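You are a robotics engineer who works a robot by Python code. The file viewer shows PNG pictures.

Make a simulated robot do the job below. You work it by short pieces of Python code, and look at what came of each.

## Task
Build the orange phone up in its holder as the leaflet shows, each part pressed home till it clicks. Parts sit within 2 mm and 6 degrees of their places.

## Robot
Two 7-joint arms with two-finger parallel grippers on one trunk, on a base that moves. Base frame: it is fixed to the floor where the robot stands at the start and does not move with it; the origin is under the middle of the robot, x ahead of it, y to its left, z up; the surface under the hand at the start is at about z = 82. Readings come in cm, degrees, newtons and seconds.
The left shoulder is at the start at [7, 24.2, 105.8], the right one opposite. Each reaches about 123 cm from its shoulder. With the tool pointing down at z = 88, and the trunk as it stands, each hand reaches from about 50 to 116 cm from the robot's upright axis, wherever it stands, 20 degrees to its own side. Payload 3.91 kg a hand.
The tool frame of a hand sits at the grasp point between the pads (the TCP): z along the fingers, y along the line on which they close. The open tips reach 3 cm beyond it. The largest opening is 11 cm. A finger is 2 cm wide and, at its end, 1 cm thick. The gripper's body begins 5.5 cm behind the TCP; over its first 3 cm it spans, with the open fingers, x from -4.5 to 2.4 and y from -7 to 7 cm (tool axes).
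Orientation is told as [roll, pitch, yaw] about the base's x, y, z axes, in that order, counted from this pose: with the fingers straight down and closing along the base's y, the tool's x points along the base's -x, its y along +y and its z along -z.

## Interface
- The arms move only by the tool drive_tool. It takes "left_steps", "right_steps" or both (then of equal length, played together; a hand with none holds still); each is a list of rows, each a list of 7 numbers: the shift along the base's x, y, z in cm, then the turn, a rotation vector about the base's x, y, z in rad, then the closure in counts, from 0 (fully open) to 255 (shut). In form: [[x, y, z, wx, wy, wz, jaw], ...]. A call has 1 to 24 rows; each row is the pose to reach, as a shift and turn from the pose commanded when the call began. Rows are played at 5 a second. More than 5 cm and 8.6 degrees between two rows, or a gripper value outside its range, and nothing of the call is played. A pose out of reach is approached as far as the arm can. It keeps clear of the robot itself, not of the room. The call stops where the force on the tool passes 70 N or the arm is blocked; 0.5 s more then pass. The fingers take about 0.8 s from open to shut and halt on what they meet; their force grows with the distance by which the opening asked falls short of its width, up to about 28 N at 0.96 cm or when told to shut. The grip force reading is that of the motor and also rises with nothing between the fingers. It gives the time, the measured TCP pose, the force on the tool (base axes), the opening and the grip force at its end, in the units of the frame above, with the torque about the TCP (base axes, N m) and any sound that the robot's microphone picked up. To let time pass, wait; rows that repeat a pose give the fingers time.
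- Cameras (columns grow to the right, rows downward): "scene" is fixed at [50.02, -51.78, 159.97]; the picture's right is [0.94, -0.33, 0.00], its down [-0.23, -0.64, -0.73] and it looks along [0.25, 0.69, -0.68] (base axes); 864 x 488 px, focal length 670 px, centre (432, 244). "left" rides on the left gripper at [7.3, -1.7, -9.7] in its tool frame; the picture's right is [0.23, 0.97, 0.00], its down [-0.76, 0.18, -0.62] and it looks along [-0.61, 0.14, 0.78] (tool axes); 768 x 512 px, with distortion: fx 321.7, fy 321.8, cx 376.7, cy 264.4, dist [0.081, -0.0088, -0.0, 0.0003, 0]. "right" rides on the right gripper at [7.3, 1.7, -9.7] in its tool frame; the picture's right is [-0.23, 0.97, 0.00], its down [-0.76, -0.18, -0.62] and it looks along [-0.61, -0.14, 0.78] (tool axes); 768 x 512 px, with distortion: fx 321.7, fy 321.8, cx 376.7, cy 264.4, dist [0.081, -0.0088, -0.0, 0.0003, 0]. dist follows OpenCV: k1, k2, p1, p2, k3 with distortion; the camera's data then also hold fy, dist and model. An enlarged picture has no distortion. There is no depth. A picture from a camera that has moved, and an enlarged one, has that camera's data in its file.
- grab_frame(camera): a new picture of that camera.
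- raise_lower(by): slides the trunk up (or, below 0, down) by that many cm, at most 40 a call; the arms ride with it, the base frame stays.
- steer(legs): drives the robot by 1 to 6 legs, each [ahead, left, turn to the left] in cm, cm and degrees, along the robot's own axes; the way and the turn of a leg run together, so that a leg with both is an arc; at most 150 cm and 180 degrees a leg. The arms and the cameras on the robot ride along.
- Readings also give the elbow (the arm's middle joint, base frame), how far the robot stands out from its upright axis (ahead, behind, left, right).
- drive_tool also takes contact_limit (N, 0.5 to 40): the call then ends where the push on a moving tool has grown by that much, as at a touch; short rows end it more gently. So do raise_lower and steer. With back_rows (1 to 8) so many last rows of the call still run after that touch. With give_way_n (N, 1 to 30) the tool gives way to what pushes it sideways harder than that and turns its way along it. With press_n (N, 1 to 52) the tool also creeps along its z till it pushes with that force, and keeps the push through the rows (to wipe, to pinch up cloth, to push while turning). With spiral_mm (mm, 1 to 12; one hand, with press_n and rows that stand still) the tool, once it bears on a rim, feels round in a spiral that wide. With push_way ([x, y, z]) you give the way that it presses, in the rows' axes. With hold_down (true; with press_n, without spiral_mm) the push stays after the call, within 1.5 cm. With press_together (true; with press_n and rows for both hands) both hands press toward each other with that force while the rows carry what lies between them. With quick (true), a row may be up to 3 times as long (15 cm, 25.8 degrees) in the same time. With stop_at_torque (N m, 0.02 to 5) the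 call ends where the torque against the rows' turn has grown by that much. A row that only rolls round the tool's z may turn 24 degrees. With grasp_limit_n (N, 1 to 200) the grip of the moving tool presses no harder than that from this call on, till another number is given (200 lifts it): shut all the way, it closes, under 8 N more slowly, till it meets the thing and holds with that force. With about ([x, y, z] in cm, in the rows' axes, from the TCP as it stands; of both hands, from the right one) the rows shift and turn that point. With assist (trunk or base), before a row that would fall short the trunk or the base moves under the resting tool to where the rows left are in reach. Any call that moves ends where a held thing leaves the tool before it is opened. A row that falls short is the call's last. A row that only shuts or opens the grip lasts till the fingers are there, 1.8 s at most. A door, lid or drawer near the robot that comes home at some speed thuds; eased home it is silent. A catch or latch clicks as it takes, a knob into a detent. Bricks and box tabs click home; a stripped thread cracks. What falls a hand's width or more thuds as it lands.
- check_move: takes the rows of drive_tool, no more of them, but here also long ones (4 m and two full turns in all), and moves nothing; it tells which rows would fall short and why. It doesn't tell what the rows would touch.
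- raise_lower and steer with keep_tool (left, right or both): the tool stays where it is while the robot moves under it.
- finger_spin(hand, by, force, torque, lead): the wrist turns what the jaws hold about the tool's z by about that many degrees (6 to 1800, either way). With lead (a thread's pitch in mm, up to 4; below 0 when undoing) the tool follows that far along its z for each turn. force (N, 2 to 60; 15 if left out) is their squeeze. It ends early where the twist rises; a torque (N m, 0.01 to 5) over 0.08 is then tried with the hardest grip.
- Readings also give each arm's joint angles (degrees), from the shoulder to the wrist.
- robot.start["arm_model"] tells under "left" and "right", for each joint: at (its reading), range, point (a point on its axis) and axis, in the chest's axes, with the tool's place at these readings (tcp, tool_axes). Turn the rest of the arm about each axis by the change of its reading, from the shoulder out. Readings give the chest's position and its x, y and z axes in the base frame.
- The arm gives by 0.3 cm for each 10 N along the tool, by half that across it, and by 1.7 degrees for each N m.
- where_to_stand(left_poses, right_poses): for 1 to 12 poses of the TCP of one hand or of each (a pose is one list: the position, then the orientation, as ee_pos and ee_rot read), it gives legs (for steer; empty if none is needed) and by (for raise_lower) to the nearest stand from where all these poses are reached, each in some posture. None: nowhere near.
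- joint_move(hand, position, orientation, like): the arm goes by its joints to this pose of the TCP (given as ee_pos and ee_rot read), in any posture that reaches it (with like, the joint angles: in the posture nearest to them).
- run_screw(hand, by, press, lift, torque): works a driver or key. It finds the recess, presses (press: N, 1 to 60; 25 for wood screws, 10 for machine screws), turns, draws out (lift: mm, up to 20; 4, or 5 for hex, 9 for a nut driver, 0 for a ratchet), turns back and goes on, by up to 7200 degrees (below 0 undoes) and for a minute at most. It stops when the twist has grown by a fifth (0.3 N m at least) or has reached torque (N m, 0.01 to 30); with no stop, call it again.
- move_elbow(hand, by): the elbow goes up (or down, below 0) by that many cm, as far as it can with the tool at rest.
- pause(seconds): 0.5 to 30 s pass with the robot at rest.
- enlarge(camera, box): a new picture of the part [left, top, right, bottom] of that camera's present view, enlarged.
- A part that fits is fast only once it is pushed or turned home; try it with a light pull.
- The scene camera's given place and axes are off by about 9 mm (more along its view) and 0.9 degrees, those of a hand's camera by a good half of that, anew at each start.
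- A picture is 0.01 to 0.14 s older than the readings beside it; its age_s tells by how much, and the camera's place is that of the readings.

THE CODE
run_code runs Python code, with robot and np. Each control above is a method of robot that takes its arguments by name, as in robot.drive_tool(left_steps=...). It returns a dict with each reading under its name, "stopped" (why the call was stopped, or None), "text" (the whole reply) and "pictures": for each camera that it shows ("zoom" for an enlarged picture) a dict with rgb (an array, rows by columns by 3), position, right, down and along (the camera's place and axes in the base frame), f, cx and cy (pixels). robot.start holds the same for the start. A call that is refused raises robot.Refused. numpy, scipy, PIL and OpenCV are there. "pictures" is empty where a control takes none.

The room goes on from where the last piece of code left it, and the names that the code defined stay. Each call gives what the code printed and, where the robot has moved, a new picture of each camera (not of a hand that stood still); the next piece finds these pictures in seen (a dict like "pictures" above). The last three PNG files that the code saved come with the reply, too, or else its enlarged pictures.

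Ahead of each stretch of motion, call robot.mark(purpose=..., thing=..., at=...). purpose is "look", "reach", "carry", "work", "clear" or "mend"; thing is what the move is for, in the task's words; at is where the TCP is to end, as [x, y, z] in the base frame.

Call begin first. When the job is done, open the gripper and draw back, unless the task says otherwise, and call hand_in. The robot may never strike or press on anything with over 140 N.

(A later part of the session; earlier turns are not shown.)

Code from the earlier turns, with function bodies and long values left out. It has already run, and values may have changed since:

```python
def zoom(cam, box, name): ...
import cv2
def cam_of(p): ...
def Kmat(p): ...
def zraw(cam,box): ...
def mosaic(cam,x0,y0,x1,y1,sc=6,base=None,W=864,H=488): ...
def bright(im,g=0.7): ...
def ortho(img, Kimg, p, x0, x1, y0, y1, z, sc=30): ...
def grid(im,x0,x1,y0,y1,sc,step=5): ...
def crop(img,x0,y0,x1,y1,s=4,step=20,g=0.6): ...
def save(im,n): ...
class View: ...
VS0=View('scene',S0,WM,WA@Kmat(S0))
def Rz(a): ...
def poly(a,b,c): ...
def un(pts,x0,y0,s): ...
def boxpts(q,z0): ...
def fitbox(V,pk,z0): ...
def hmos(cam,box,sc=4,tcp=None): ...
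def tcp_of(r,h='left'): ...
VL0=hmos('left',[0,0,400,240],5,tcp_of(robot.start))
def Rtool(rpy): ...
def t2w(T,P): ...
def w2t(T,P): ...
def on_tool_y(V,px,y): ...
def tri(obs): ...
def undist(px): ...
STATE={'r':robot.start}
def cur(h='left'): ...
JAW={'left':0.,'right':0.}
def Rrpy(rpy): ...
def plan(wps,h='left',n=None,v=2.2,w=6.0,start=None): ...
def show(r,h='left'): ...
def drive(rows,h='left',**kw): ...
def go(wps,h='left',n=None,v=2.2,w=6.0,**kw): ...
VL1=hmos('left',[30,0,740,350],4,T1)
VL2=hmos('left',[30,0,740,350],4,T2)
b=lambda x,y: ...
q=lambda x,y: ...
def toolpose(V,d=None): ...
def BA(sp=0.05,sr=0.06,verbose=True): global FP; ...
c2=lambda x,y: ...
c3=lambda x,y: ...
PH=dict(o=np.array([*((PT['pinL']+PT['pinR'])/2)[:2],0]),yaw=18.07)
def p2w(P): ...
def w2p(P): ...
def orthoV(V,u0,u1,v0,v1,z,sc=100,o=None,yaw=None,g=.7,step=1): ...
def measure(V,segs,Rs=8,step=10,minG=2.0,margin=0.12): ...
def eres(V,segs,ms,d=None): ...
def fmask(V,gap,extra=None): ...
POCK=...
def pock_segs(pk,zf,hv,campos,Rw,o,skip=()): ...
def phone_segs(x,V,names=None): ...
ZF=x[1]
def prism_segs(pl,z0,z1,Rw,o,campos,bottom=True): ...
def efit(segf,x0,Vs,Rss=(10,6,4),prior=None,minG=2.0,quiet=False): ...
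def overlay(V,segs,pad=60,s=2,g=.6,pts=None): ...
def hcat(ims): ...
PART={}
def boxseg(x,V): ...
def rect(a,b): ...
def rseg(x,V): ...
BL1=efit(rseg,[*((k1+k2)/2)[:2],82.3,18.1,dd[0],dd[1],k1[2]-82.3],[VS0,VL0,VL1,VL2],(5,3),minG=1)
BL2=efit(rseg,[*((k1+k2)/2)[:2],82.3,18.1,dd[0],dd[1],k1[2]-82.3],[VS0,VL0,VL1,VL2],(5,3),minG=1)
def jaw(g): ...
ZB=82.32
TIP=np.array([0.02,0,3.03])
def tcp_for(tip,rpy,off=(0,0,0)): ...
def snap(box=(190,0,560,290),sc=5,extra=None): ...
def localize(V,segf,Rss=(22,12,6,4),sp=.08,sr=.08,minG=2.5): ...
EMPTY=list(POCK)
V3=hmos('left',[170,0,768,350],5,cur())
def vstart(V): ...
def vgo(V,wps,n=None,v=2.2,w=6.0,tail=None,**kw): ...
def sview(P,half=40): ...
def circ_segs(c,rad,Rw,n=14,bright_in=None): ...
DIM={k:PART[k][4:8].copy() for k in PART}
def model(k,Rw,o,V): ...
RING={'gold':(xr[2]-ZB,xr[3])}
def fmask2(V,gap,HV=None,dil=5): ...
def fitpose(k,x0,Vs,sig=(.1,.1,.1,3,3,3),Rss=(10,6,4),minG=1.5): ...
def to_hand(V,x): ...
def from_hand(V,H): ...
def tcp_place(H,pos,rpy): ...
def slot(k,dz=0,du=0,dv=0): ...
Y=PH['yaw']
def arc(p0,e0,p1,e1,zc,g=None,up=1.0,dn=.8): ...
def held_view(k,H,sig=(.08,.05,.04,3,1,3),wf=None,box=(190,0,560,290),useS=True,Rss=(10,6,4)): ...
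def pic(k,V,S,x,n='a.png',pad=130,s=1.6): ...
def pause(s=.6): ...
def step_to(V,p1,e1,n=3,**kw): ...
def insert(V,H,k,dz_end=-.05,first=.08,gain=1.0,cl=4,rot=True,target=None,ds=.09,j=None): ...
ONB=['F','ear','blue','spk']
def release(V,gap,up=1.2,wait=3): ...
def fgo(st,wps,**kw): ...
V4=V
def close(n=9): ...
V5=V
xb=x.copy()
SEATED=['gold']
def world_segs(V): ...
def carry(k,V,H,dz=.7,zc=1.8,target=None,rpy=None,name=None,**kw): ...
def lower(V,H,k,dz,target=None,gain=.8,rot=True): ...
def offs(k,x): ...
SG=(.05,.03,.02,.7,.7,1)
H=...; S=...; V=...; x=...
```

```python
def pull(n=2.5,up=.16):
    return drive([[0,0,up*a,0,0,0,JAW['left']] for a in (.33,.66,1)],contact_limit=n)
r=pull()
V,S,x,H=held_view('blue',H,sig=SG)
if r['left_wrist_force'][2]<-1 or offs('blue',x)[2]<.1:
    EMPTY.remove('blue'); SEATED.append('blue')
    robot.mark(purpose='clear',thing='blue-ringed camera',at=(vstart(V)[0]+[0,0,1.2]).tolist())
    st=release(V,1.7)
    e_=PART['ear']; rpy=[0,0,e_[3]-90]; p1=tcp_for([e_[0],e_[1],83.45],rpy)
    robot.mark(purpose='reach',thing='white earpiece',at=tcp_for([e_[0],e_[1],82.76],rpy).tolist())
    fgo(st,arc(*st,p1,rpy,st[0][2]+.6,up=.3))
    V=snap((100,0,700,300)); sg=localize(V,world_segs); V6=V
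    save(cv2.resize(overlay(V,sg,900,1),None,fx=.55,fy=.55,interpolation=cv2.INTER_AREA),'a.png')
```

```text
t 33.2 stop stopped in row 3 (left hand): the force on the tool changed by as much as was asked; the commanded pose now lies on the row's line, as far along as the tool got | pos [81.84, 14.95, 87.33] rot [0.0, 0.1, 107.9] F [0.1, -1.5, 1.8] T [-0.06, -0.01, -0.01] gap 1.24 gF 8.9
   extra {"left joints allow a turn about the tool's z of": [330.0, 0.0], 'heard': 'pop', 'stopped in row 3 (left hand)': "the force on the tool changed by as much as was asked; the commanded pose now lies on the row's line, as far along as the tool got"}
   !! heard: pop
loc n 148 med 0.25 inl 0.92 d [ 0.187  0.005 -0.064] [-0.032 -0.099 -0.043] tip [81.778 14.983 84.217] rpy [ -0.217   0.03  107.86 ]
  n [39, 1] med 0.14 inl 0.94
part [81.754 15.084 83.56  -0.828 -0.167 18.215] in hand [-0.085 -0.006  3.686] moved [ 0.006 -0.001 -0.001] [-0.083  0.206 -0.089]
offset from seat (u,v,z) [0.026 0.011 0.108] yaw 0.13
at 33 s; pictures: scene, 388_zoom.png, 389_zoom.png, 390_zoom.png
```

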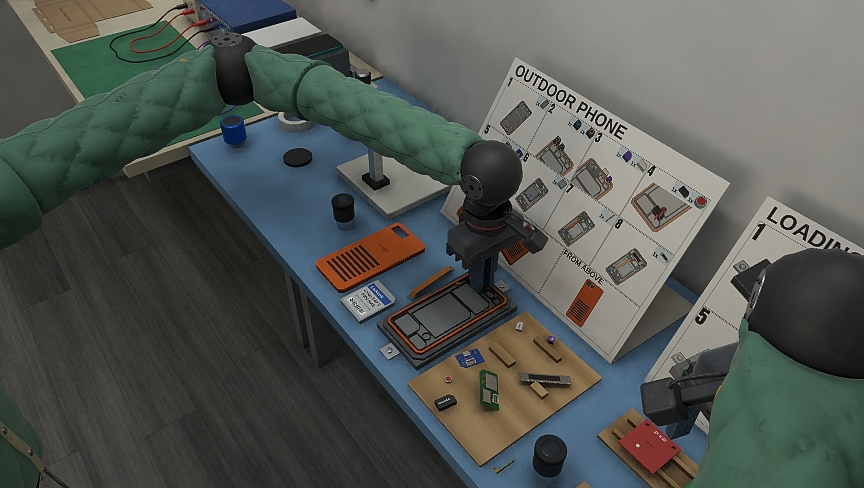

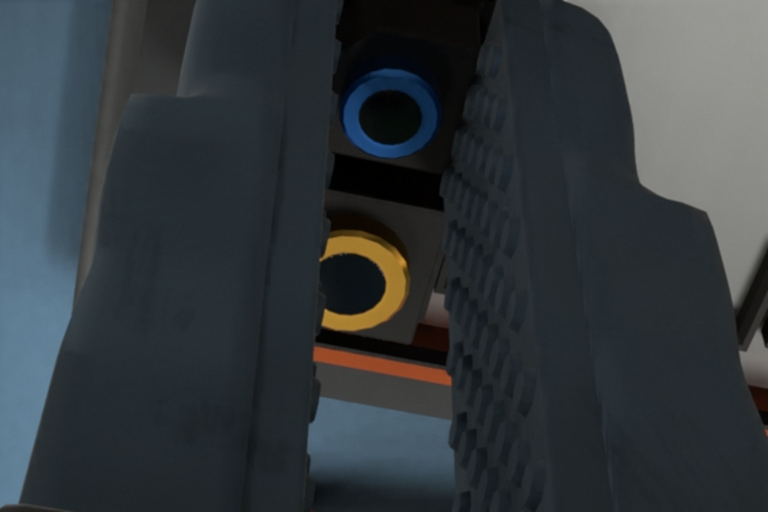

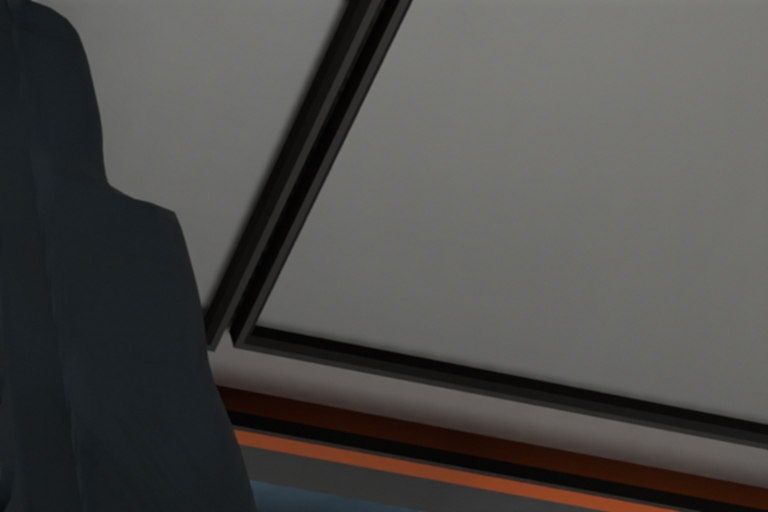

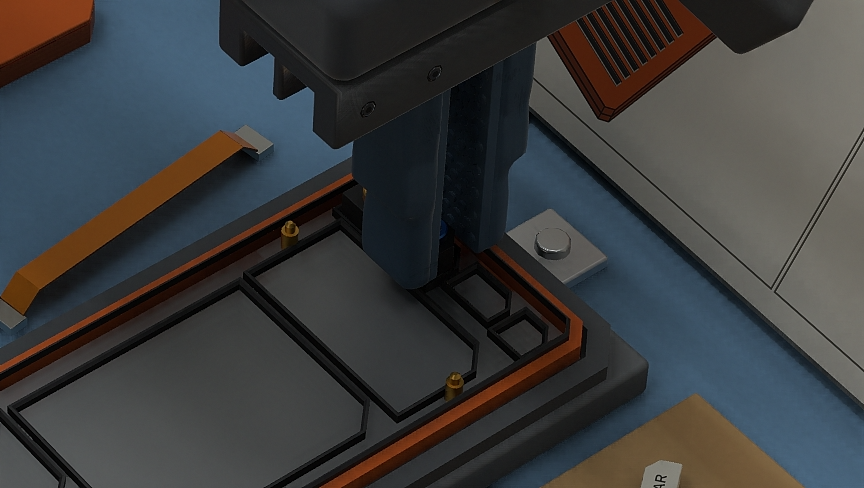

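```python
robot.mark(purpose='mend',thing='blue-ringed camera',at=tcp_place(H,slot('blue'),[0,0,Y])[0].tolist())
drive([[0,0,z,0,0,0,255.] for z in (.15,.32)])
V,S,x,H=held_view('blue',H,sig=SG)
robot.mark(purpose='work',thing='blue-ringed camera',at=tcp_place(H,slot('blue'),[0,0,Y])[0].tolist())
insert(V,H,'blue',first=.06,gain=.7,dz_end=-.22,cl=9)
V,S,x,H=held_view('blue',H,sig=SG)
pic('blue',V,S,x,s=1.3)
```

```text
t 34.0 stop None | pos [81.81, 15.0, 87.54] rot [0.0, 0.1, 107.9] F [-1.1, 0.0, -0.8] T [0.0, 0.02, 0.04] gap 1.24 gF 8.8
   extra {"left joints allow a turn about the tool's z of": [330.0, 0.0]}
loc n 150 med 0.26 inl 0.96 d [ 0.22  -0.01   0.012] [ 0.039 -0.037 -0.05 ] tip [81.817 15.019 84.465] rpy [ -0.237   0.065 107.85 ]
  n [45, 2] med 0.15 inl 0.9
part [81.79  15.12  83.805 -0.914 -0.048 18.048] in hand [-0.086 -0.003  3.689] moved [-0.001  0.003  0.003] [-0.14   0.051  0.157]
offset from seat (u,v,z) [0.07  0.034 0.353] yaw -0.04
lat [-0.039 -0.038] down -0.5725397589426546
t 35.8 stop None | pos [81.7, 15.12, 87.23] rot [-0.1, 0.1, 107.9] F [-1.4, -0.5, 6.2] T [-0.01, 0.04, -0.03] gap 1.24 gF 8.9
   extra {"left joints allow a turn about the tool's z of": [330.0, 0.0], 'heard': 'snap'}
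   !! heard: snap
loc n 148 med 0.28 inl 0.95 d [ 0.075  0.002 -0.009] [ 0.048 -0.012 -0.018] tip [81.774 14.936 84.156] rpy [ -0.281   0.068 107.859]
  n [43, 1] med 0.14 inl 0.91
part [81.742 15.053 83.5   -0.09  -0.047 18.168] in hand [-0.102 -0.002  3.685] moved [-0.016  0.001 -0.005] [-0.048 -0.826 -0.108]
offset from seat (u,v,z) [ 0.004 -0.015  0.048] yaw 0.08
at 36 s; pictures: scene, a.png
```

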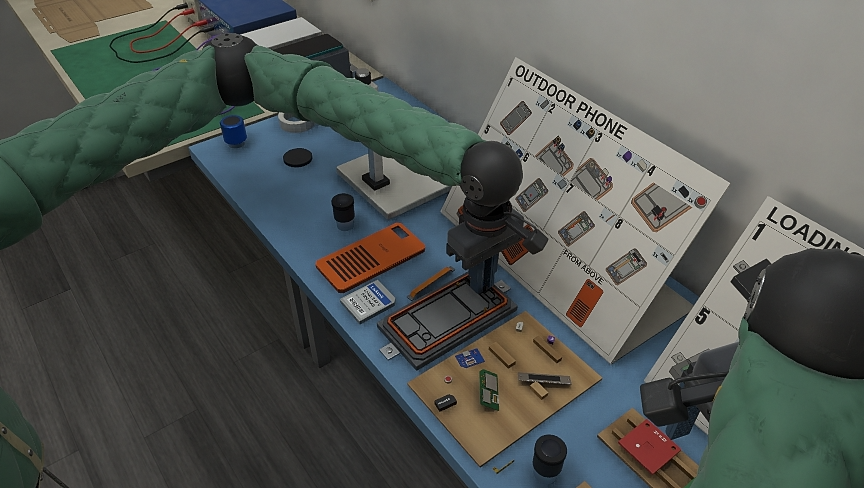

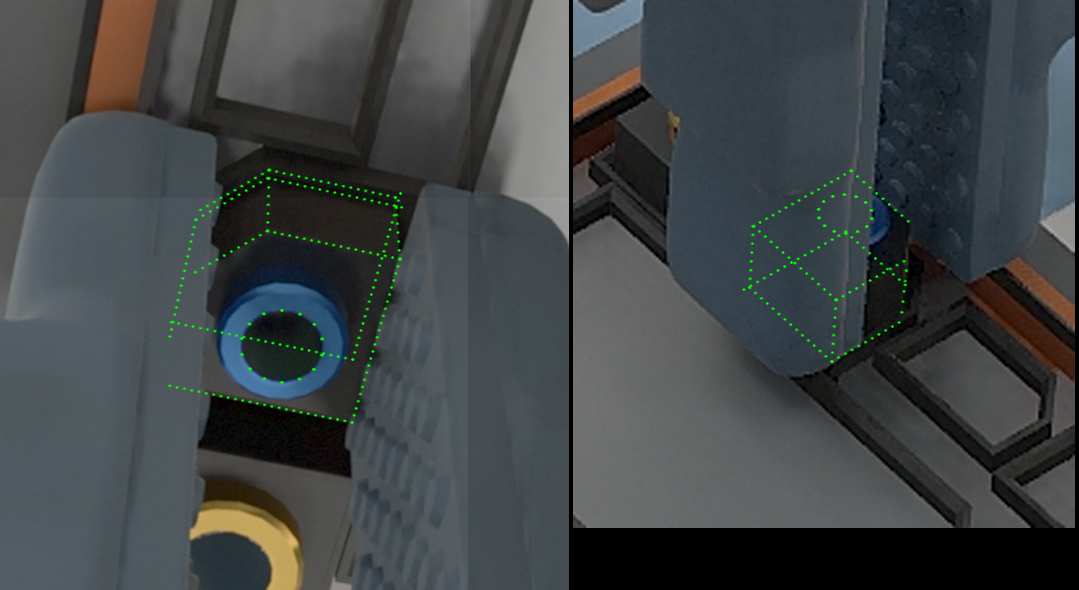

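```python
r=drive([[0,0,float(z),0,0,0,255.] for z in (.06,.11,.15,.18,.205,.23)],contact_limit=7)
V,S,x,H=held_view('blue',H,sig=SG)
save(np.zeros((8,8,3),np.uint8),'a.png')
```

```text
t 37.2 stop None | pos [81.71, 15.09, 87.24] rot [-0.1, 0.0, 107.9] F [-0.5, 1.6, 0.3] T [0.01, -0.02, -0.02] gap 1.24 gF 8.9
   extra {"left joints allow a turn about the tool's z of": [330.0, 0.0]}
loc n 144 med 0.24 inl 0.97 d [ 0.12  -0.005  0.008] [ 0.035  0.004 -0.013] tip [81.774 14.933 84.158] rpy [ -0.312  -0.082 107.897]
  n [33, 0] med 0.08 inl 1.0
part [81.741 15.055 83.504  0.23  -0.036 18.074] in hand [-0.105 -0.002  3.685] moved [-0.003 -0.     0.   ] [-0.044 -0.17   0.133]
offset from seat (u,v,z) [ 0.003 -0.013  0.051] yaw -0.01
at 37 s; pictures: scene, a.png
```

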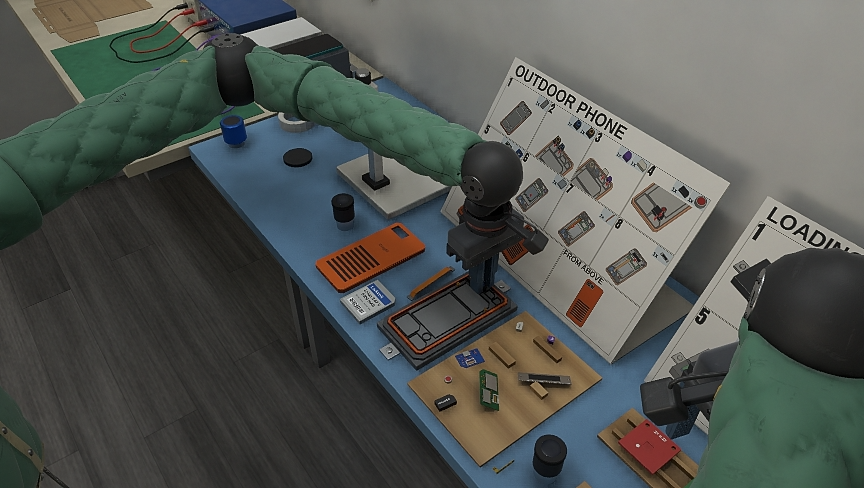

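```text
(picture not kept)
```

```python
r=drive([[0,0,float(z),0,0,0,255.] for z in (.025,.05,.05,.05)])
if 'heard' not in r:
    EMPTY.remove('blue'); SEATED.append('blue')
    robot.mark(purpose='clear',thing='blue-ringed camera',at=(vstart(V)[0]+[0,0,1.2]).tolist())
    st=release(V,1.7)
    e_=PART['ear']; rpy=[0,0,e_[3]-90]; p1=tcp_for([e_[0],e_[1],83.4],rpy)
    robot.mark(purpose='reach',thing='white earpiece',at=tcp_for([e_[0],e_[1],82.76],rpy).tolist())
    fgo(st,arc(*st,p1,rpy,st[0][2]+.6,up=.3))
    V=snap((100,0,700,300)); sg=localize(V,world_segs); V6=V
    save(cv2.resize(overlay(V,sg,900,1),None,fx=.55,fy=.55,interpolation=cv2.INTER_AREA),'a.png')
    S=sview(slot('gold')); save(overlay(S,model('gold',Rz(Y),slot('gold'),S)+model('blue',Rz(Y),slot('blue'),S),60,3),'b.png')
```

```text
t 38.1 stop None | pos [81.68, 15.08, 87.26] rot [-0.1, 0.1, 107.9] F [0.2, -0.4, 0.1] T [0.02, 0.0, 0.02] gap 1.24 gF 9.1
   extra {'left_mean force': [-0.23, -0.27, -0.56], 'right_mean force': [0.33, -0.08, 0.13], "left joints allow a turn about the tool's z of": [330.0, 0.0]}
t 39.4 stop None | pos [81.76, 14.89, 88.4] rot [-0.1, 0.0, 107.9] F [-0.6, 0.4, -0.2] T [0.0, -0.03, 0.0] gap 1.63 gF 0.1
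   extra {"left joints allow a turn about the tool's z of": [330.0, 0.0]}
t 41.6 stop None | pos [84.89, 6.39, 86.53] rot [0.6, 0.4, 55.3] F [0.2, 0.4, 0.2] T [-0.03, 0.03, 0.02] gap 1.63 gF 0.0
   extra {"left joints allow a turn about the tool's z of": [280.0, -50.0]}
loc n 205 med 0.59 inl 0.78 d [0.252 0.007 0.086] [ 0.024 -0.203 -0.056] tip [84.805  6.577 83.379] rpy [ 0.684  0.128 55.48 ]
at 42 s; pictures: scene, left, a.png, b.png
```

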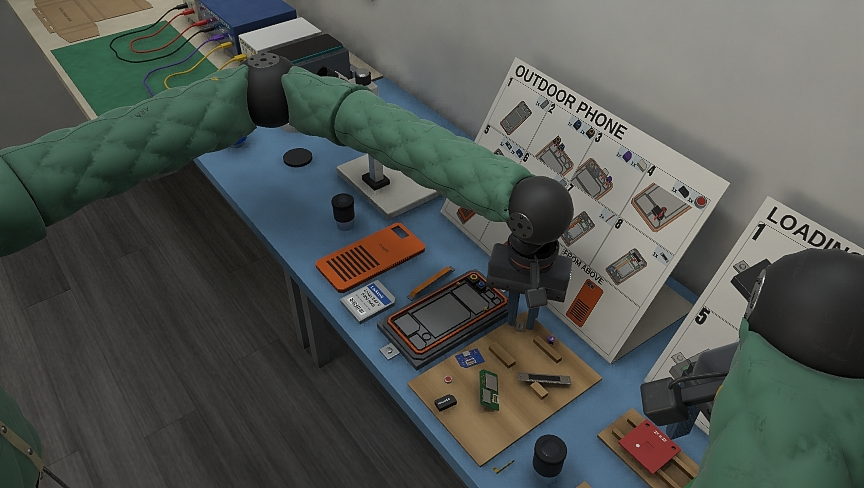

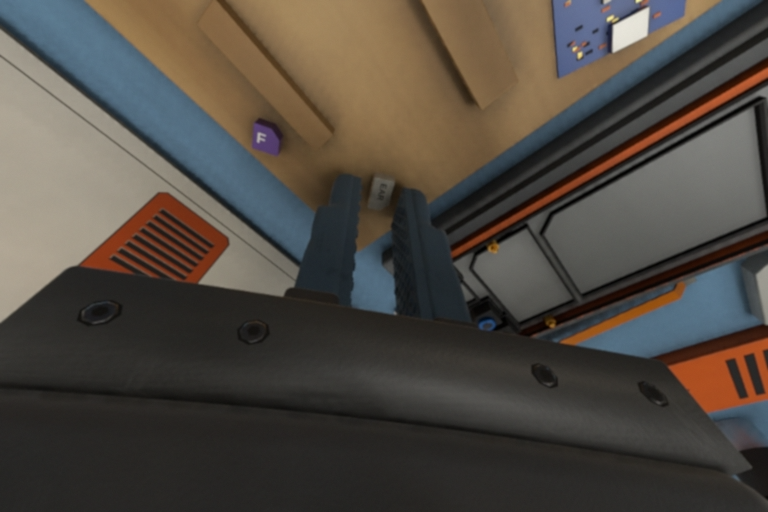

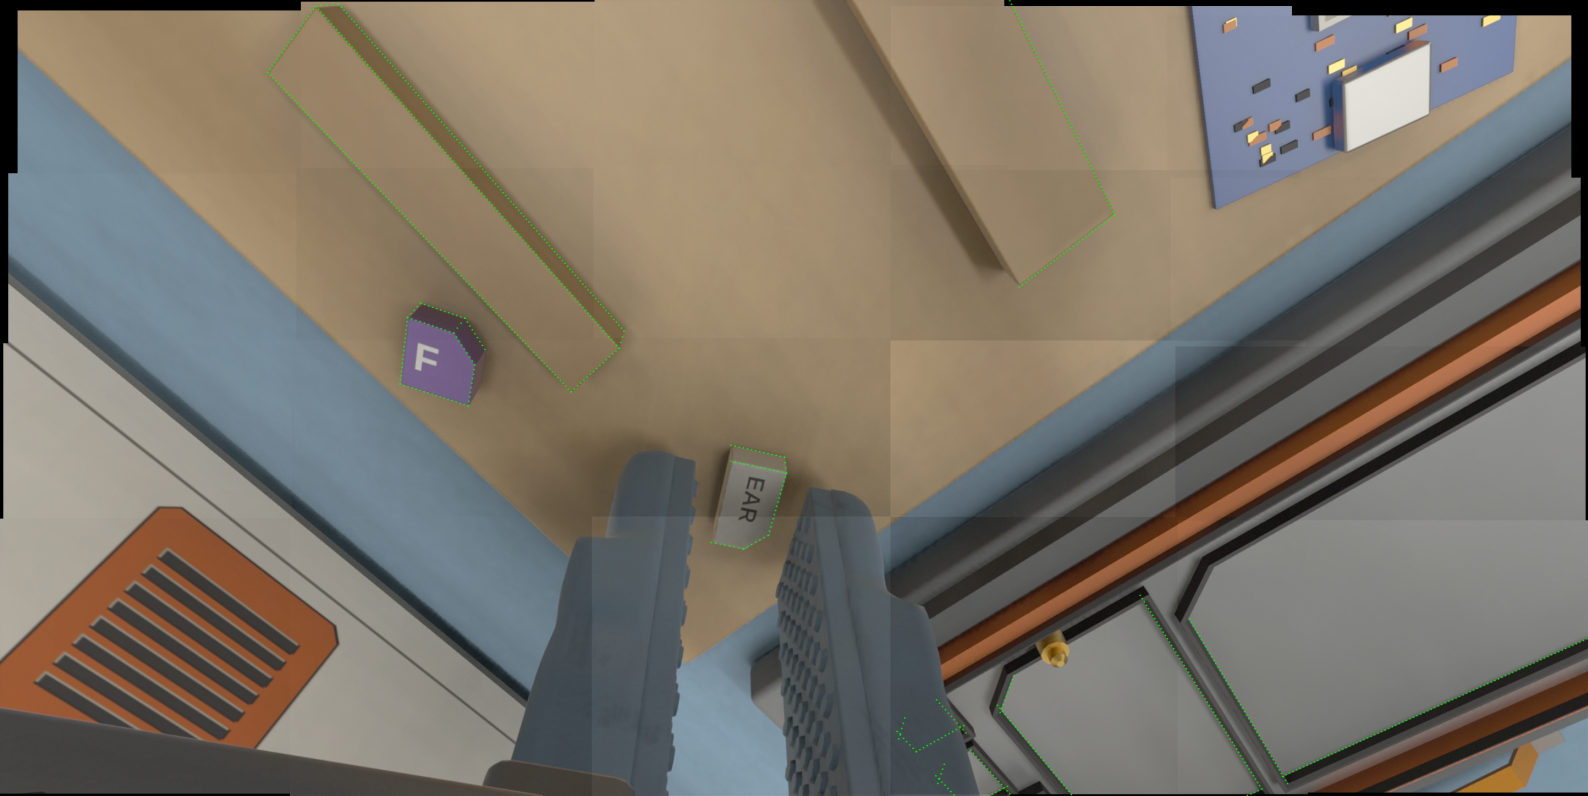

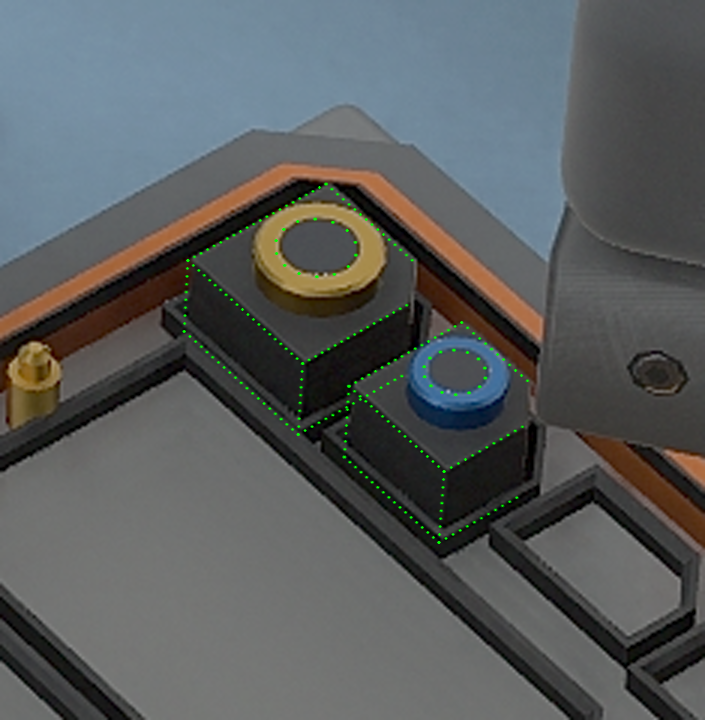

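```python
zp=lambda x:np.repeat((x[2]-ZB)/.002,4)
for it in range(2):
    Vs=[VS0,VL0,VL1,VL2,V3,V4,V5,V6]
    BL1=efit(rseg,BL1,Vs,(5,3),prior=zp,minG=1.2); BL2=efit(rseg,BL2,Vs,(5,3),prior=zp,minG=1.2); print(BL1,BL2)
    for k in ('F','ear'): PART[k]=efit(boxseg,PART[k],Vs,(4,3),prior=zp); print(PART[k])
    for W_ in (V3,V4,V5,V6): localize(W_,lambda V_:world_segs(V_)+(boxseg(PART['blue'],V_) if V_ in (V4,V5) else [])+(boxseg(PART['gold'],V_) if V_ is V3 else []),(6,4))
V=V6; e_=PART['ear']; rpy=[0.2,0,e_[3]-90]
tip_t=np.array([e_[0],e_[1],82.735])
def descend(V,tip_t,rpy,off=(0,0,0),gain=.8,gap=None):
    p0,e0=vstart(V); p1=tcp_for(tip_t,rpy,off); p1[:2]-=np.clip(p1[:2]-p0[:2],-.15,.15)*(1-gain)
    pm=p1.copy(); pm[2]=p0[2]*.55+p1[2]*.45
    vgo(V,[(pm,rpy,gap),(p1,rpy,gap)],n=4)
def graspchk(tip_t,rpy,off=(0,0,0),box=(120,0,700,300)):
    V=snap(box); localize(V,world_segs); err=(toolpose(V)[0]+toolpose(V)[1]@(TIP+off)-tip_t)@Rz(rpy[2]); print('err',err); return V,err
descend(V,tip_t,rpy,(.15,0,0)); V,err=graspchk(tip_t,rpy,(.15,0,0))
S=sview(V.tip); save(hcat([overlay(V,boxseg(e_,V),130,1.5),overlay(S,boxseg(e_,S),60,3)]),'a.png')
```

```text
n [63, 50, 61, 49, 39, 82, 68, 14] med 0.32 inl 0.89
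  n [56, 60, 59, 50, 34, 50, 56, 70] med 0.4 inl 0.8
[79.934  2.357 82.32  18.127  1.392  4.386  0.802] [86.637  1.174 82.32  17.977  0.989  4.989  0.797]
  n [18, 17, 26, 44, 43, 56, 51, 60] med 0.28 inl 0.94
[  87.955    2.648   82.32  -130.936    0.988    0.991    0.348    0.686]
  n [15, 28, 7, 6, 0, 54, 0, 38] med 0.34 inl 0.84
[ 84.608   6.52   82.32  145.614   0.901   1.503   0.343   0.61 ]
loc n 248 med 0.36 inl 0.79 d [ 0.132 -0.026  0.033] [-0.026 -0.006 -0.047] tip [81.8    2.578 84.256] rpy [-0.262  0.078 71.712]
loc n 240 med 0.32 inl 0.85 d [-0.009 -0.024 -0.12 ] [ 0.038  0.008 -0.089] tip [79.916 -7.963 84.149] rpy [  0.127  -0.036 -35.985]
loc n 174 med 0.34 inl 0.8 d [-0.117  0.093 -0.094] [-0.069 -0.03   0.075] tip [79.34  -7.53  83.371] rpy [  0.134  -0.02  -35.915]
loc n 203 med 0.51 inl 0.84 d [0.23  0.011 0.08 ] [ 0.024 -0.199 -0.051] tip [84.804  6.575 83.38 ] rpy [ 0.676  0.148 55.474]
  n [63, 49, 60, 49, 40, 83, 68, 14] med 0.31 inl 0.89
  n [56, 60, 59, 51, 34, 57, 60, 70] med 0.41 inl 0.77
[79.933  2.356 82.32  18.136  1.392  4.387  0.803] [86.635  1.173 82.319 17.97   0.99   4.991  0.801]
  n [18, 17, 26, 44, 43, 56, 52, 61] med 0.26 inl 0.95
[  87.952    2.648   82.32  -130.957    0.987    0.99     0.348    0.689]
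  n [15, 28, 7, 6, 0, 54, 0, 38] med 0.35 inl 0.87
[ 84.607   6.521  82.32  145.603   0.898   1.503   0.346   0.611]
loc n 245 med 0.39 inl 0.79 d [ 0.133 -0.021  0.039] [-0.024 -0.006 -0.048] tip [81.8    2.578 84.254] rpy [-0.257  0.078 71.717]
loc n 237 med 0.32 inl 0.86 d [-0.005 -0.026 -0.112] [ 0.037  0.005 -0.088] tip [79.915 -7.964 84.151] rpy [  0.132  -0.035 -35.976]
loc n 176 med 0.35 inl 0.81 d [-0.089  0.089 -0.081] [-0.068 -0.039  0.072] tip [79.342 -7.531 83.367] rpy [  0.159  -0.006 -35.901]
loc n 204 med 0.53 inl 0.81 d [0.17  0.02  0.063] [ 0.021 -0.185 -0.04 ] tip [84.802  6.575 83.384] rpy [ 0.649  0.202 55.457]
t 42.7 stop None | pos [84.52, 6.58, 85.77] rot [0.1, 0.2, 55.3] F [0.2, 0.1, -0.3] T [-0.02, 0.02, -0.03] gap 1.63 gF 0.1
   extra {"left joints allow a turn about the tool's z of": [280.0, -50.0]}
loc n 204 med 0.63 inl 0.75 d [ 0.105 -0.014  0.158] [ 0.099 -0.058 -0.11 ] tip [84.633  6.676 82.686] rpy [ 0.22   0.239 55.545]
err [-0.008  0.066 -0.049]
at 43 s; pictures: scene, left, a.png
```

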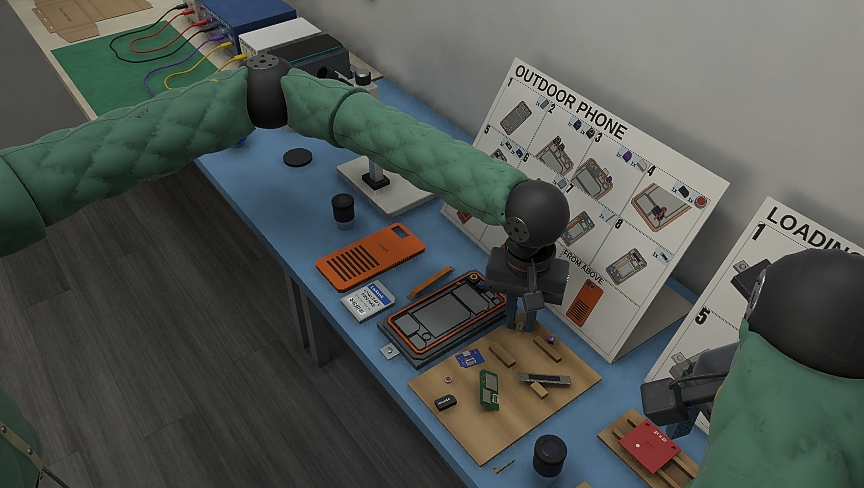

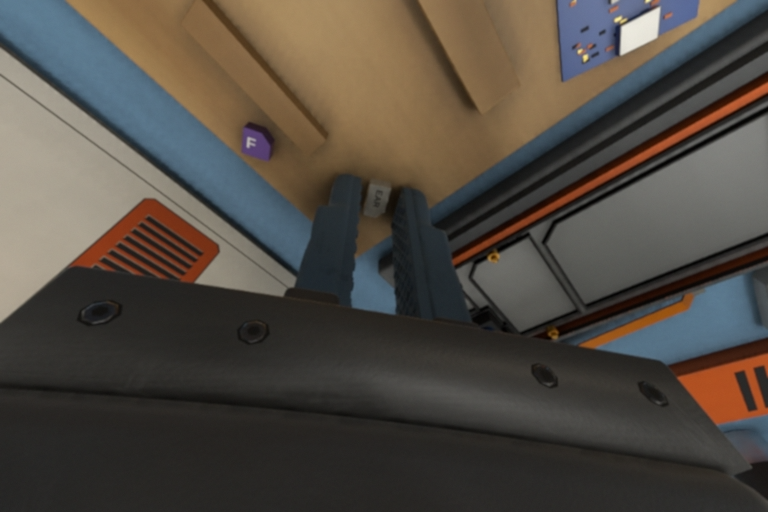

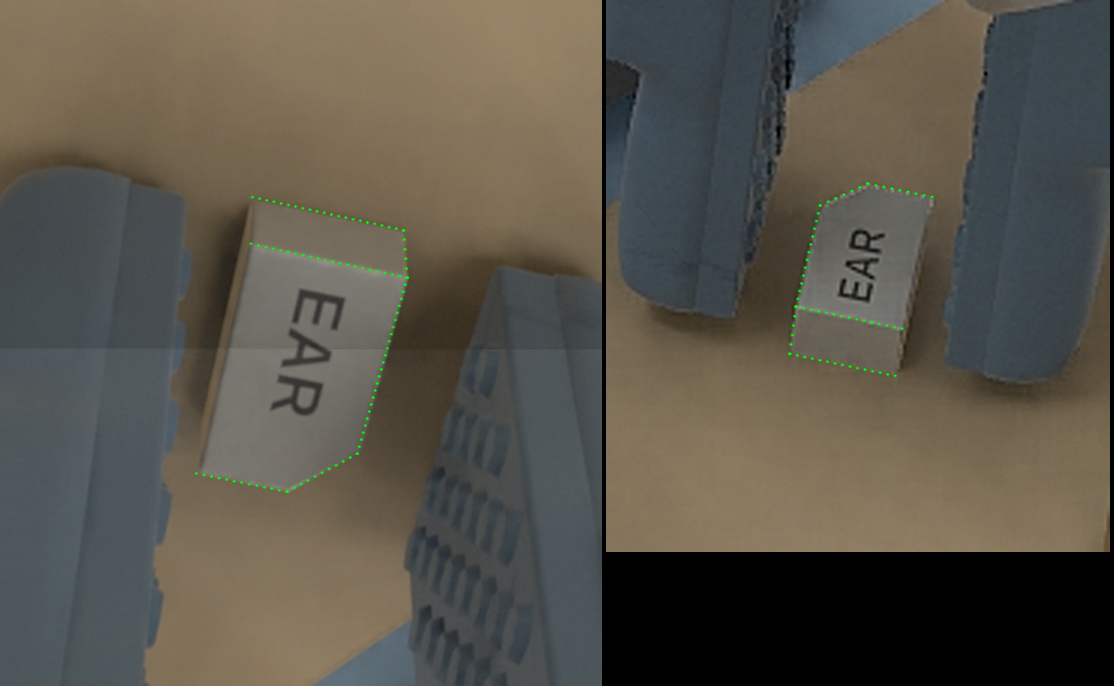

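```python
DIM['ear']=np.array([.897,1.497,.348,.6]); DIM['F']=np.array([.992,.992,.35,.695])
def grab(k,xpart,dl=(0,0,0),n=9,box=(120,0,700,300),sig=(.08,.05,.01,.5,.5,3),center=True):
    drive([[*map(float,dl),0,0,0,255.]],grasp_limit_n=n)
    if k in ONB: ONB.remove(k)
    V=snap(box); localize(V,world_segs)
    H=to_hand(V,np.array(xpart,float))
    if center: H[0][1]=0
    return held_view(k,H,sig=sig,box=box)
V,S,x,H=grab('ear',[*e_[:3],0,0,e_[3]],dl=(.02,-.015,.04))
print('tips above part bottom',H[0][2]-TIP[2])
if .3<H[0][2]-TIP[2]<.52 and STATE['r']['left_finger_gap']>.75:
    carry('ear',V,H,dz=.75,name='white earpiece')
    V,S,x,H=held_view('ear',H,sig=SG,box=(100,0,560,290))
pic('ear',V,S,x,s=1.5)
```

```text
t 44.0 stop None | pos [84.67, 6.74, 85.85] rot [-0.1, 0.1, 55.3] F [-0.6, -0.4, 0.6] T [-0.02, 0.03, 0.01] gap 0.85 gF 9.8
   extra {"left joints allow a turn about the tool's z of": [280.0, -50.0]}
loc n 173 med 0.6 inl 0.8 d [0.054 0.027 0.121] [-0.002 -0.09  -0.028] tip [84.618  6.632 82.693] rpy [-0.076  0.136 55.478]
loc n 173 med 0.66 inl 0.79 d [0.05  0.027 0.121] [-0.002 -0.089 -0.027] tip [84.618  6.632 82.693] rpy [-0.079  0.14  55.478]
  n [26, 9] med 0.24 inl 0.93
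part [ 84.564   6.511  82.319  -0.535  -0.018 144.623] in hand [ 0.149 -0.024  3.404] moved [ 0.033 -0.024  0.001] [-0.019 -0.537  0.979]
offset from seat (u,v,z) [-0.216 -7.157 -1.133] yaw 126.53
tips above part bottom 0.37435382231863956
[-0.079  0.14  55.478] [ -0.089   0.675 -71.057] 21 every row is in reach
t 48.5 stop None | pos [82.6, 13.19, 87.71] rot [-0.3, 0.9, -71.1] F [-0.4, -0.5, -0.4] T [0.0, 0.01, 0.02] gap 0.85 gF 10.1
   extra {"left joints allow a turn about the tool's z of": [150.0, -180.0]}
loc n 124 med 0.22 inl 0.92 d [ 0.091 -0.001 -0.069] [-0.049 -0.148  0.031] tip [82.503 13.157 84.624] rpy [ -0.286   0.944 -71.128]
  n [22, 1] med 0.09 inl 0.91
part [82.441 13.275 84.255 -0.288  0.192 17.902] in hand [ 0.145 -0.018  3.402] moved [-0.004  0.006 -0.003] [-0.001 -0.553  0.119]
offset from seat (u,v,z) [-0.133 -0.068  0.802] yaw -0.19
at 49 s; pictures: scene, left, a.png
```

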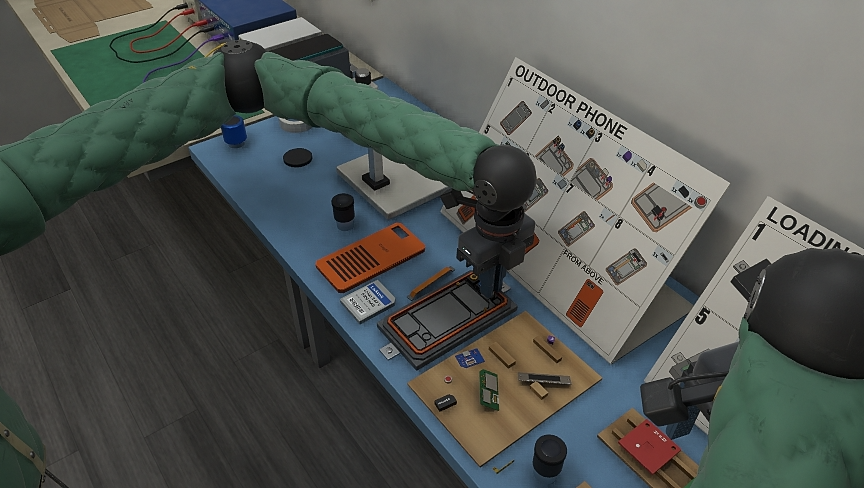

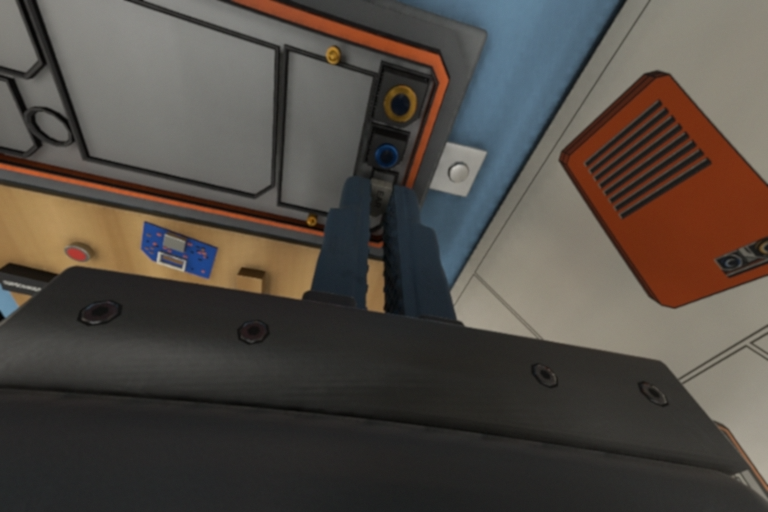

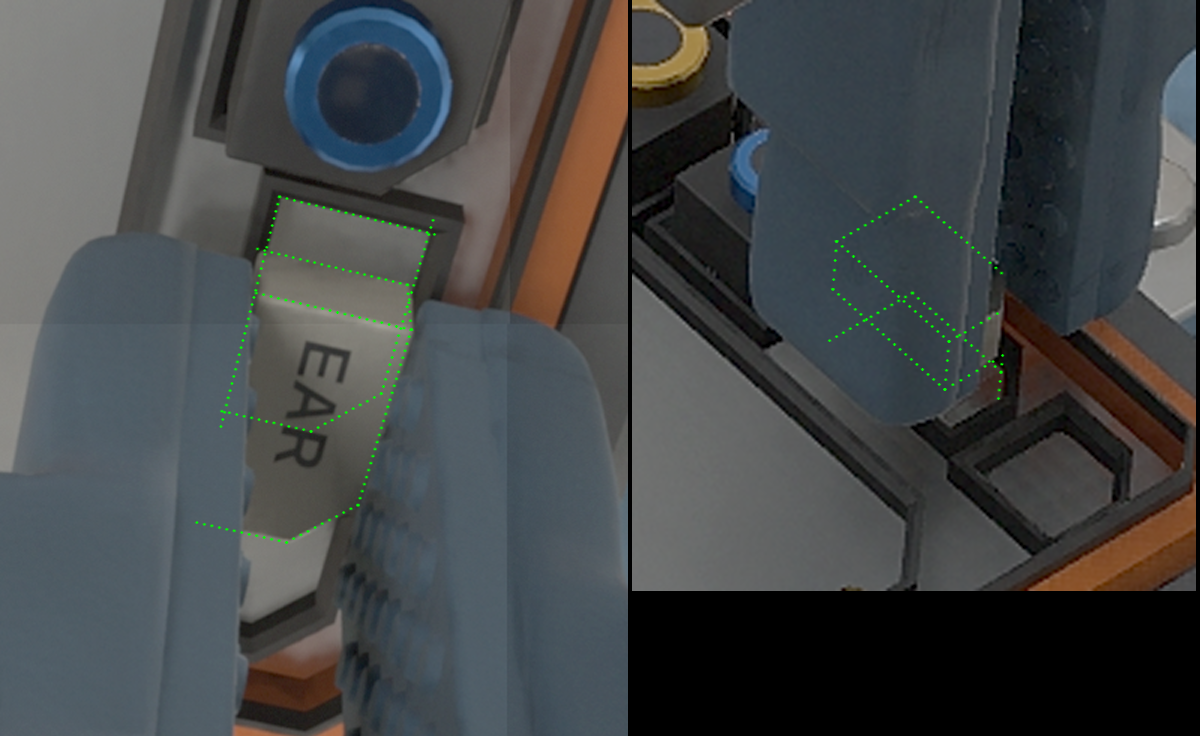

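```python
def seated_segs(k,V):
    a,b_,c,h=DIM[k]; sg=prism_segs(poly(a,b_,c),0,h,Rz(Y),slot(k),V.pose()[1],bottom=False)
    if k in RING: sg+=circ_segs(slot(k)+[0,0,RING[k][0]],RING[k][1],np.eye(3),bright_in=-1)
    return sg
def world_segs(V):
    sg=rseg(BL1,V)+rseg(BL2,V)
    for k in ONB: sg+=boxseg(PART[k],V)
    for k in EMPTY:
        if k!='spk': sg+=pock_segs(POCK[k],ZF,.21,V.pose()[1],Rz(PH['yaw']),PH['o'])
    for k in SEATED: sg+=seated_segs(k,V)
    return sg
V,S,x,H=held_view('ear',H,sig=SG,box=(100,0,560,290))
lower(V,H,'ear',.36,gain=.8)
V,S,x,H=held_view('ear',H,sig=SG,box=(100,0,560,290)); pic('ear',V,S,x,s=1.5)
```

```text
loc n 248 med 0.48 inl 0.89 d [ 0.03  -0.134 -0.   ] [-0.09  -0.135  0.016] tip [82.5   13.161 84.625] rpy [ -0.179   0.844 -71.058]
  n [23, 0] med 0.08 inl 0.91
part [82.436 13.274 84.253 -0.57   0.114 18.072] in hand [ 0.142 -0.023  3.404] moved [-0.003 -0.005  0.002] [ 0.034 -0.183 -0.101]
offset from seat (u,v,z) [-0.139 -0.067  0.801] yaw -0.02
cmd [ 0.089  0.085 -0.441] 0.01362017344718538
t 49.6 stop None | pos [82.68, 13.12, 87.3] rot [-0.2, 0.9, -71.1] F [-0.3, -0.3, -0.5] T [0.02, 0.01, -0.03] gap 0.85 gF 9.9
   extra {"left joints allow a turn about the tool's z of": [150.0, -180.0]}
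loc n 253 med 0.45 inl 0.9 d [ 0.007 -0.024  0.024] [ 0.024 -0.018 -0.141] tip [82.676 13.219 84.273] rpy [ -0.211   0.791 -71.006]
  n [22, 1] med 0.09 inl 0.91
part [82.637 13.342 83.903 -0.503  0.211 18.288] in hand [0.145 0.004 3.401] moved [ 0.003  0.027 -0.002] [ 0.067  0.12  -0.163]
offset from seat (u,v,z) [ 0.073 -0.065  0.451] yaw 0.2
at 50 s; pictures: scene, left, a.png
```

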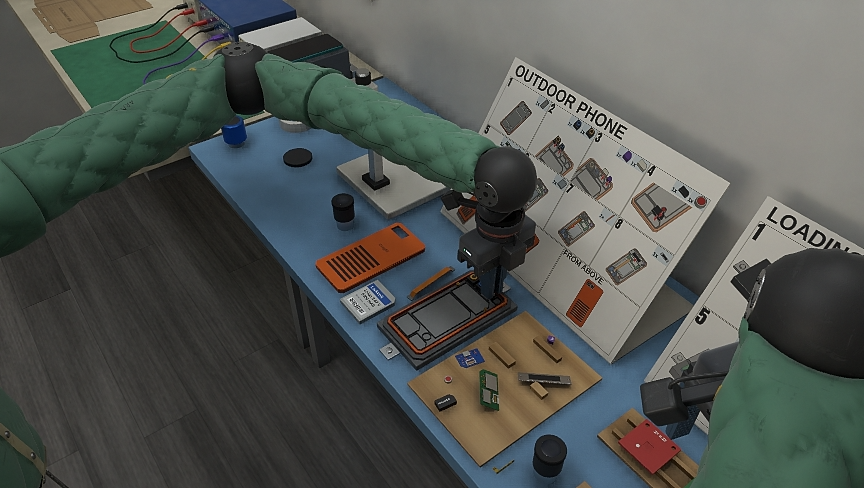

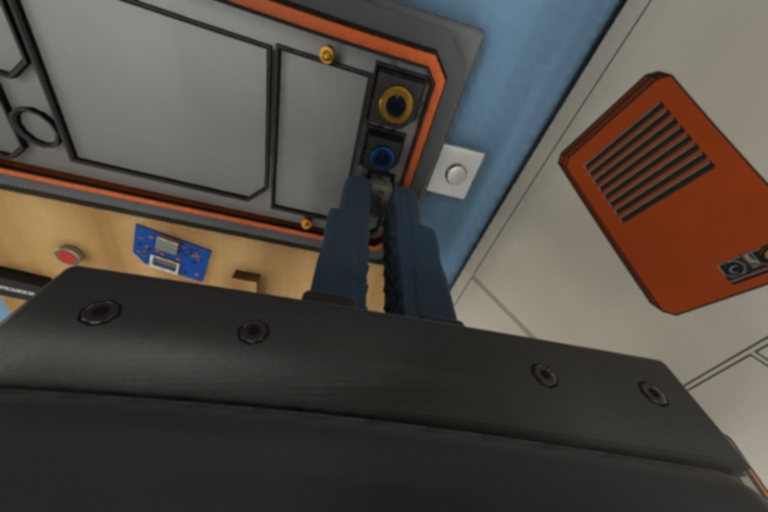

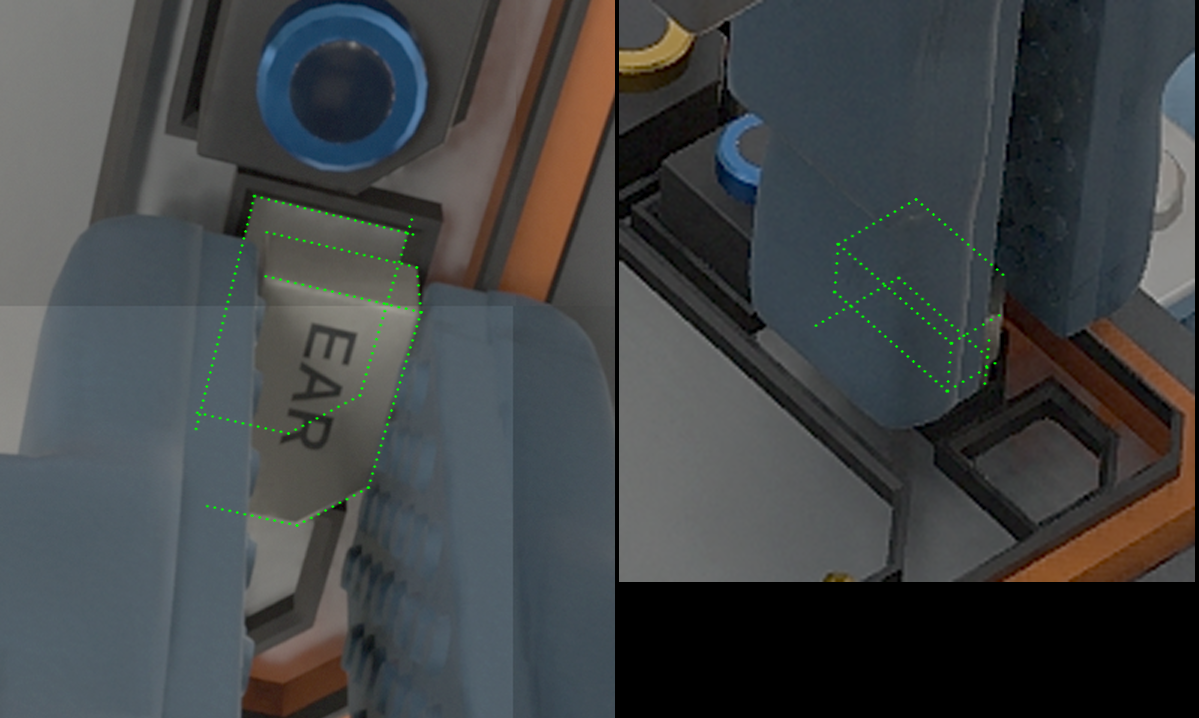

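```python
insert(V,H,'ear',first=.08,gain=.75,dz_end=-.05,cl=3,ds=.07)
V,S,x,H=held_view('ear',H,sig=SG,box=(100,0,560,290)); pic('ear',V,S,x,s=1.5); print(V.tip[2]-ZF)
```

```text
lat [-0.068  0.029] down -0.5009515334296737
t 51.1 stop stopped in row 5 (left hand): the force on the tool changed by as much as was asked; the commanded pose now lies on the row's line, as far along as the tool got | pos [82.66, 13.05, 87.27] rot [-0.2, 0.9, -71.0] F [-0.8, 0.3, 2.1] T [0.0, 0.03, 0.04] gap 0.85 gF 10.2
   extra {"left joints allow a turn about the tool's z of": [150.0, -180.0], 'stopped in row 5 (left hand)': "the force on the tool changed by as much as was asked; the commanded pose now lies on the row's line, as far along as the tool got"}
loc n 237 med 0.49 inl 0.91 d [-0.072 -0.021  0.047] [-0.011 -0.024 -0.06 ] tip [82.635 13.269 84.16 ] rpy [ -0.199   0.749 -70.935]
  n [23, 5] med 0.06 inl 0.96
part [82.598 13.389 83.782 -0.538  0.205 18.534] in hand [0.141 0.006 3.409] moved [-0.004  0.002  0.008] [ 0.008  0.006 -0.174]
offset from seat (u,v,z) [ 0.052 -0.008  0.33 ] yaw 0.44
0.7076614438312419
at 51 s; pictures: scene, a.png
```

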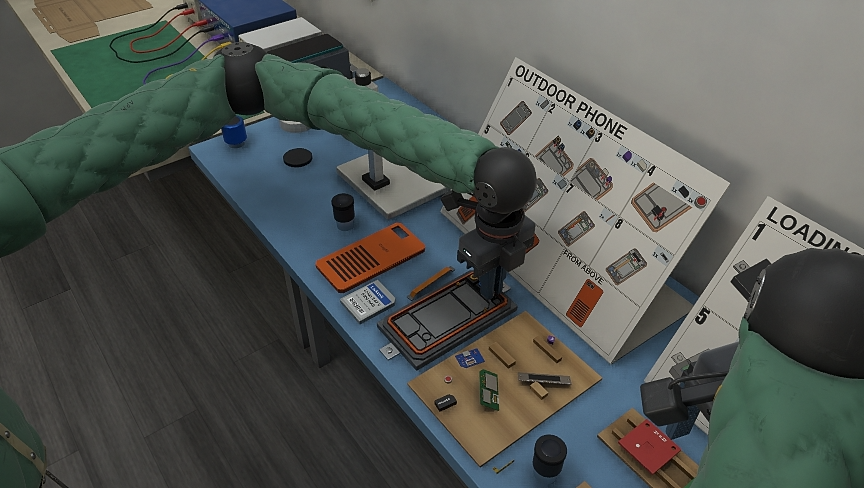

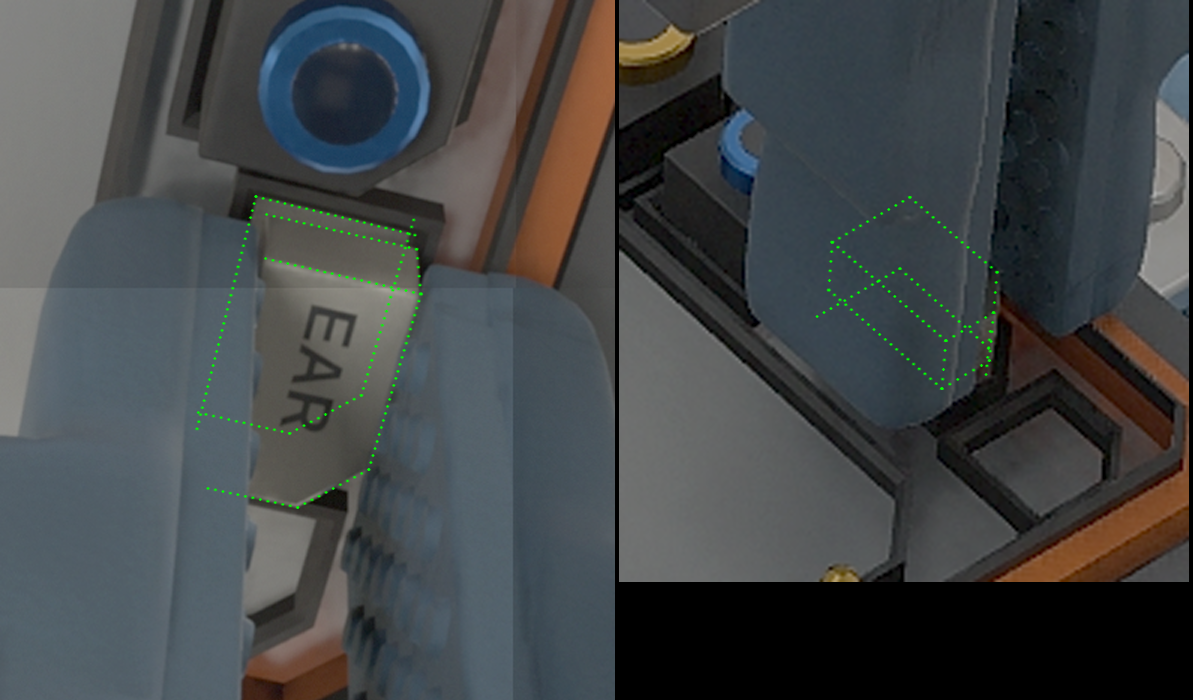

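```python
def nudge(du,dv,dz=0,dyaw=0,n=2):
    d=Rz(Y)@[du,dv,dz]; return drive([[*map(float,d*(i+1)/n),0,0,float(np.radians(dyaw)*(i+1)/n),JAW['left']] for i in range(n)])
nudge(-.06,0.005,0.01,-.3)
V,S,x,H=held_view('ear',H,sig=SG,box=(100,0,560,290)); pic('ear',V,S,x,s=1.5); print(V.tip[2]-ZF)
```

```text
t 51.7 stop None | pos [82.64, 13.19, 87.27] rot [-0.2, 0.9, -71.5] F [-0.7, -0.3, 0.8] T [0.0, 0.0, -0.01] gap 0.85 gF 9.8
   extra {"left joints allow a turn about the tool's z of": [150.0, -180.0]}
loc n 232 med 0.5 inl 0.9 d [-0.038 -0.077  0.049] [ 0.04  -0.025 -0.083] tip [82.558 13.287 84.188] rpy [ -0.179   0.911 -71.486]
  n [24, 5] med 0.17 inl 0.79
part [82.568 13.524 83.811  5.205  0.207 18.15 ] in hand [0.235 0.086 3.41 ] moved [0.094 0.079 0.001] [-0.02   5.581 -0.166]
offset from seat (u,v,z) [0.065 0.129 0.358] yaw 0.06
0.7353156086577428
at 52 s; pictures: scene, a.png
```

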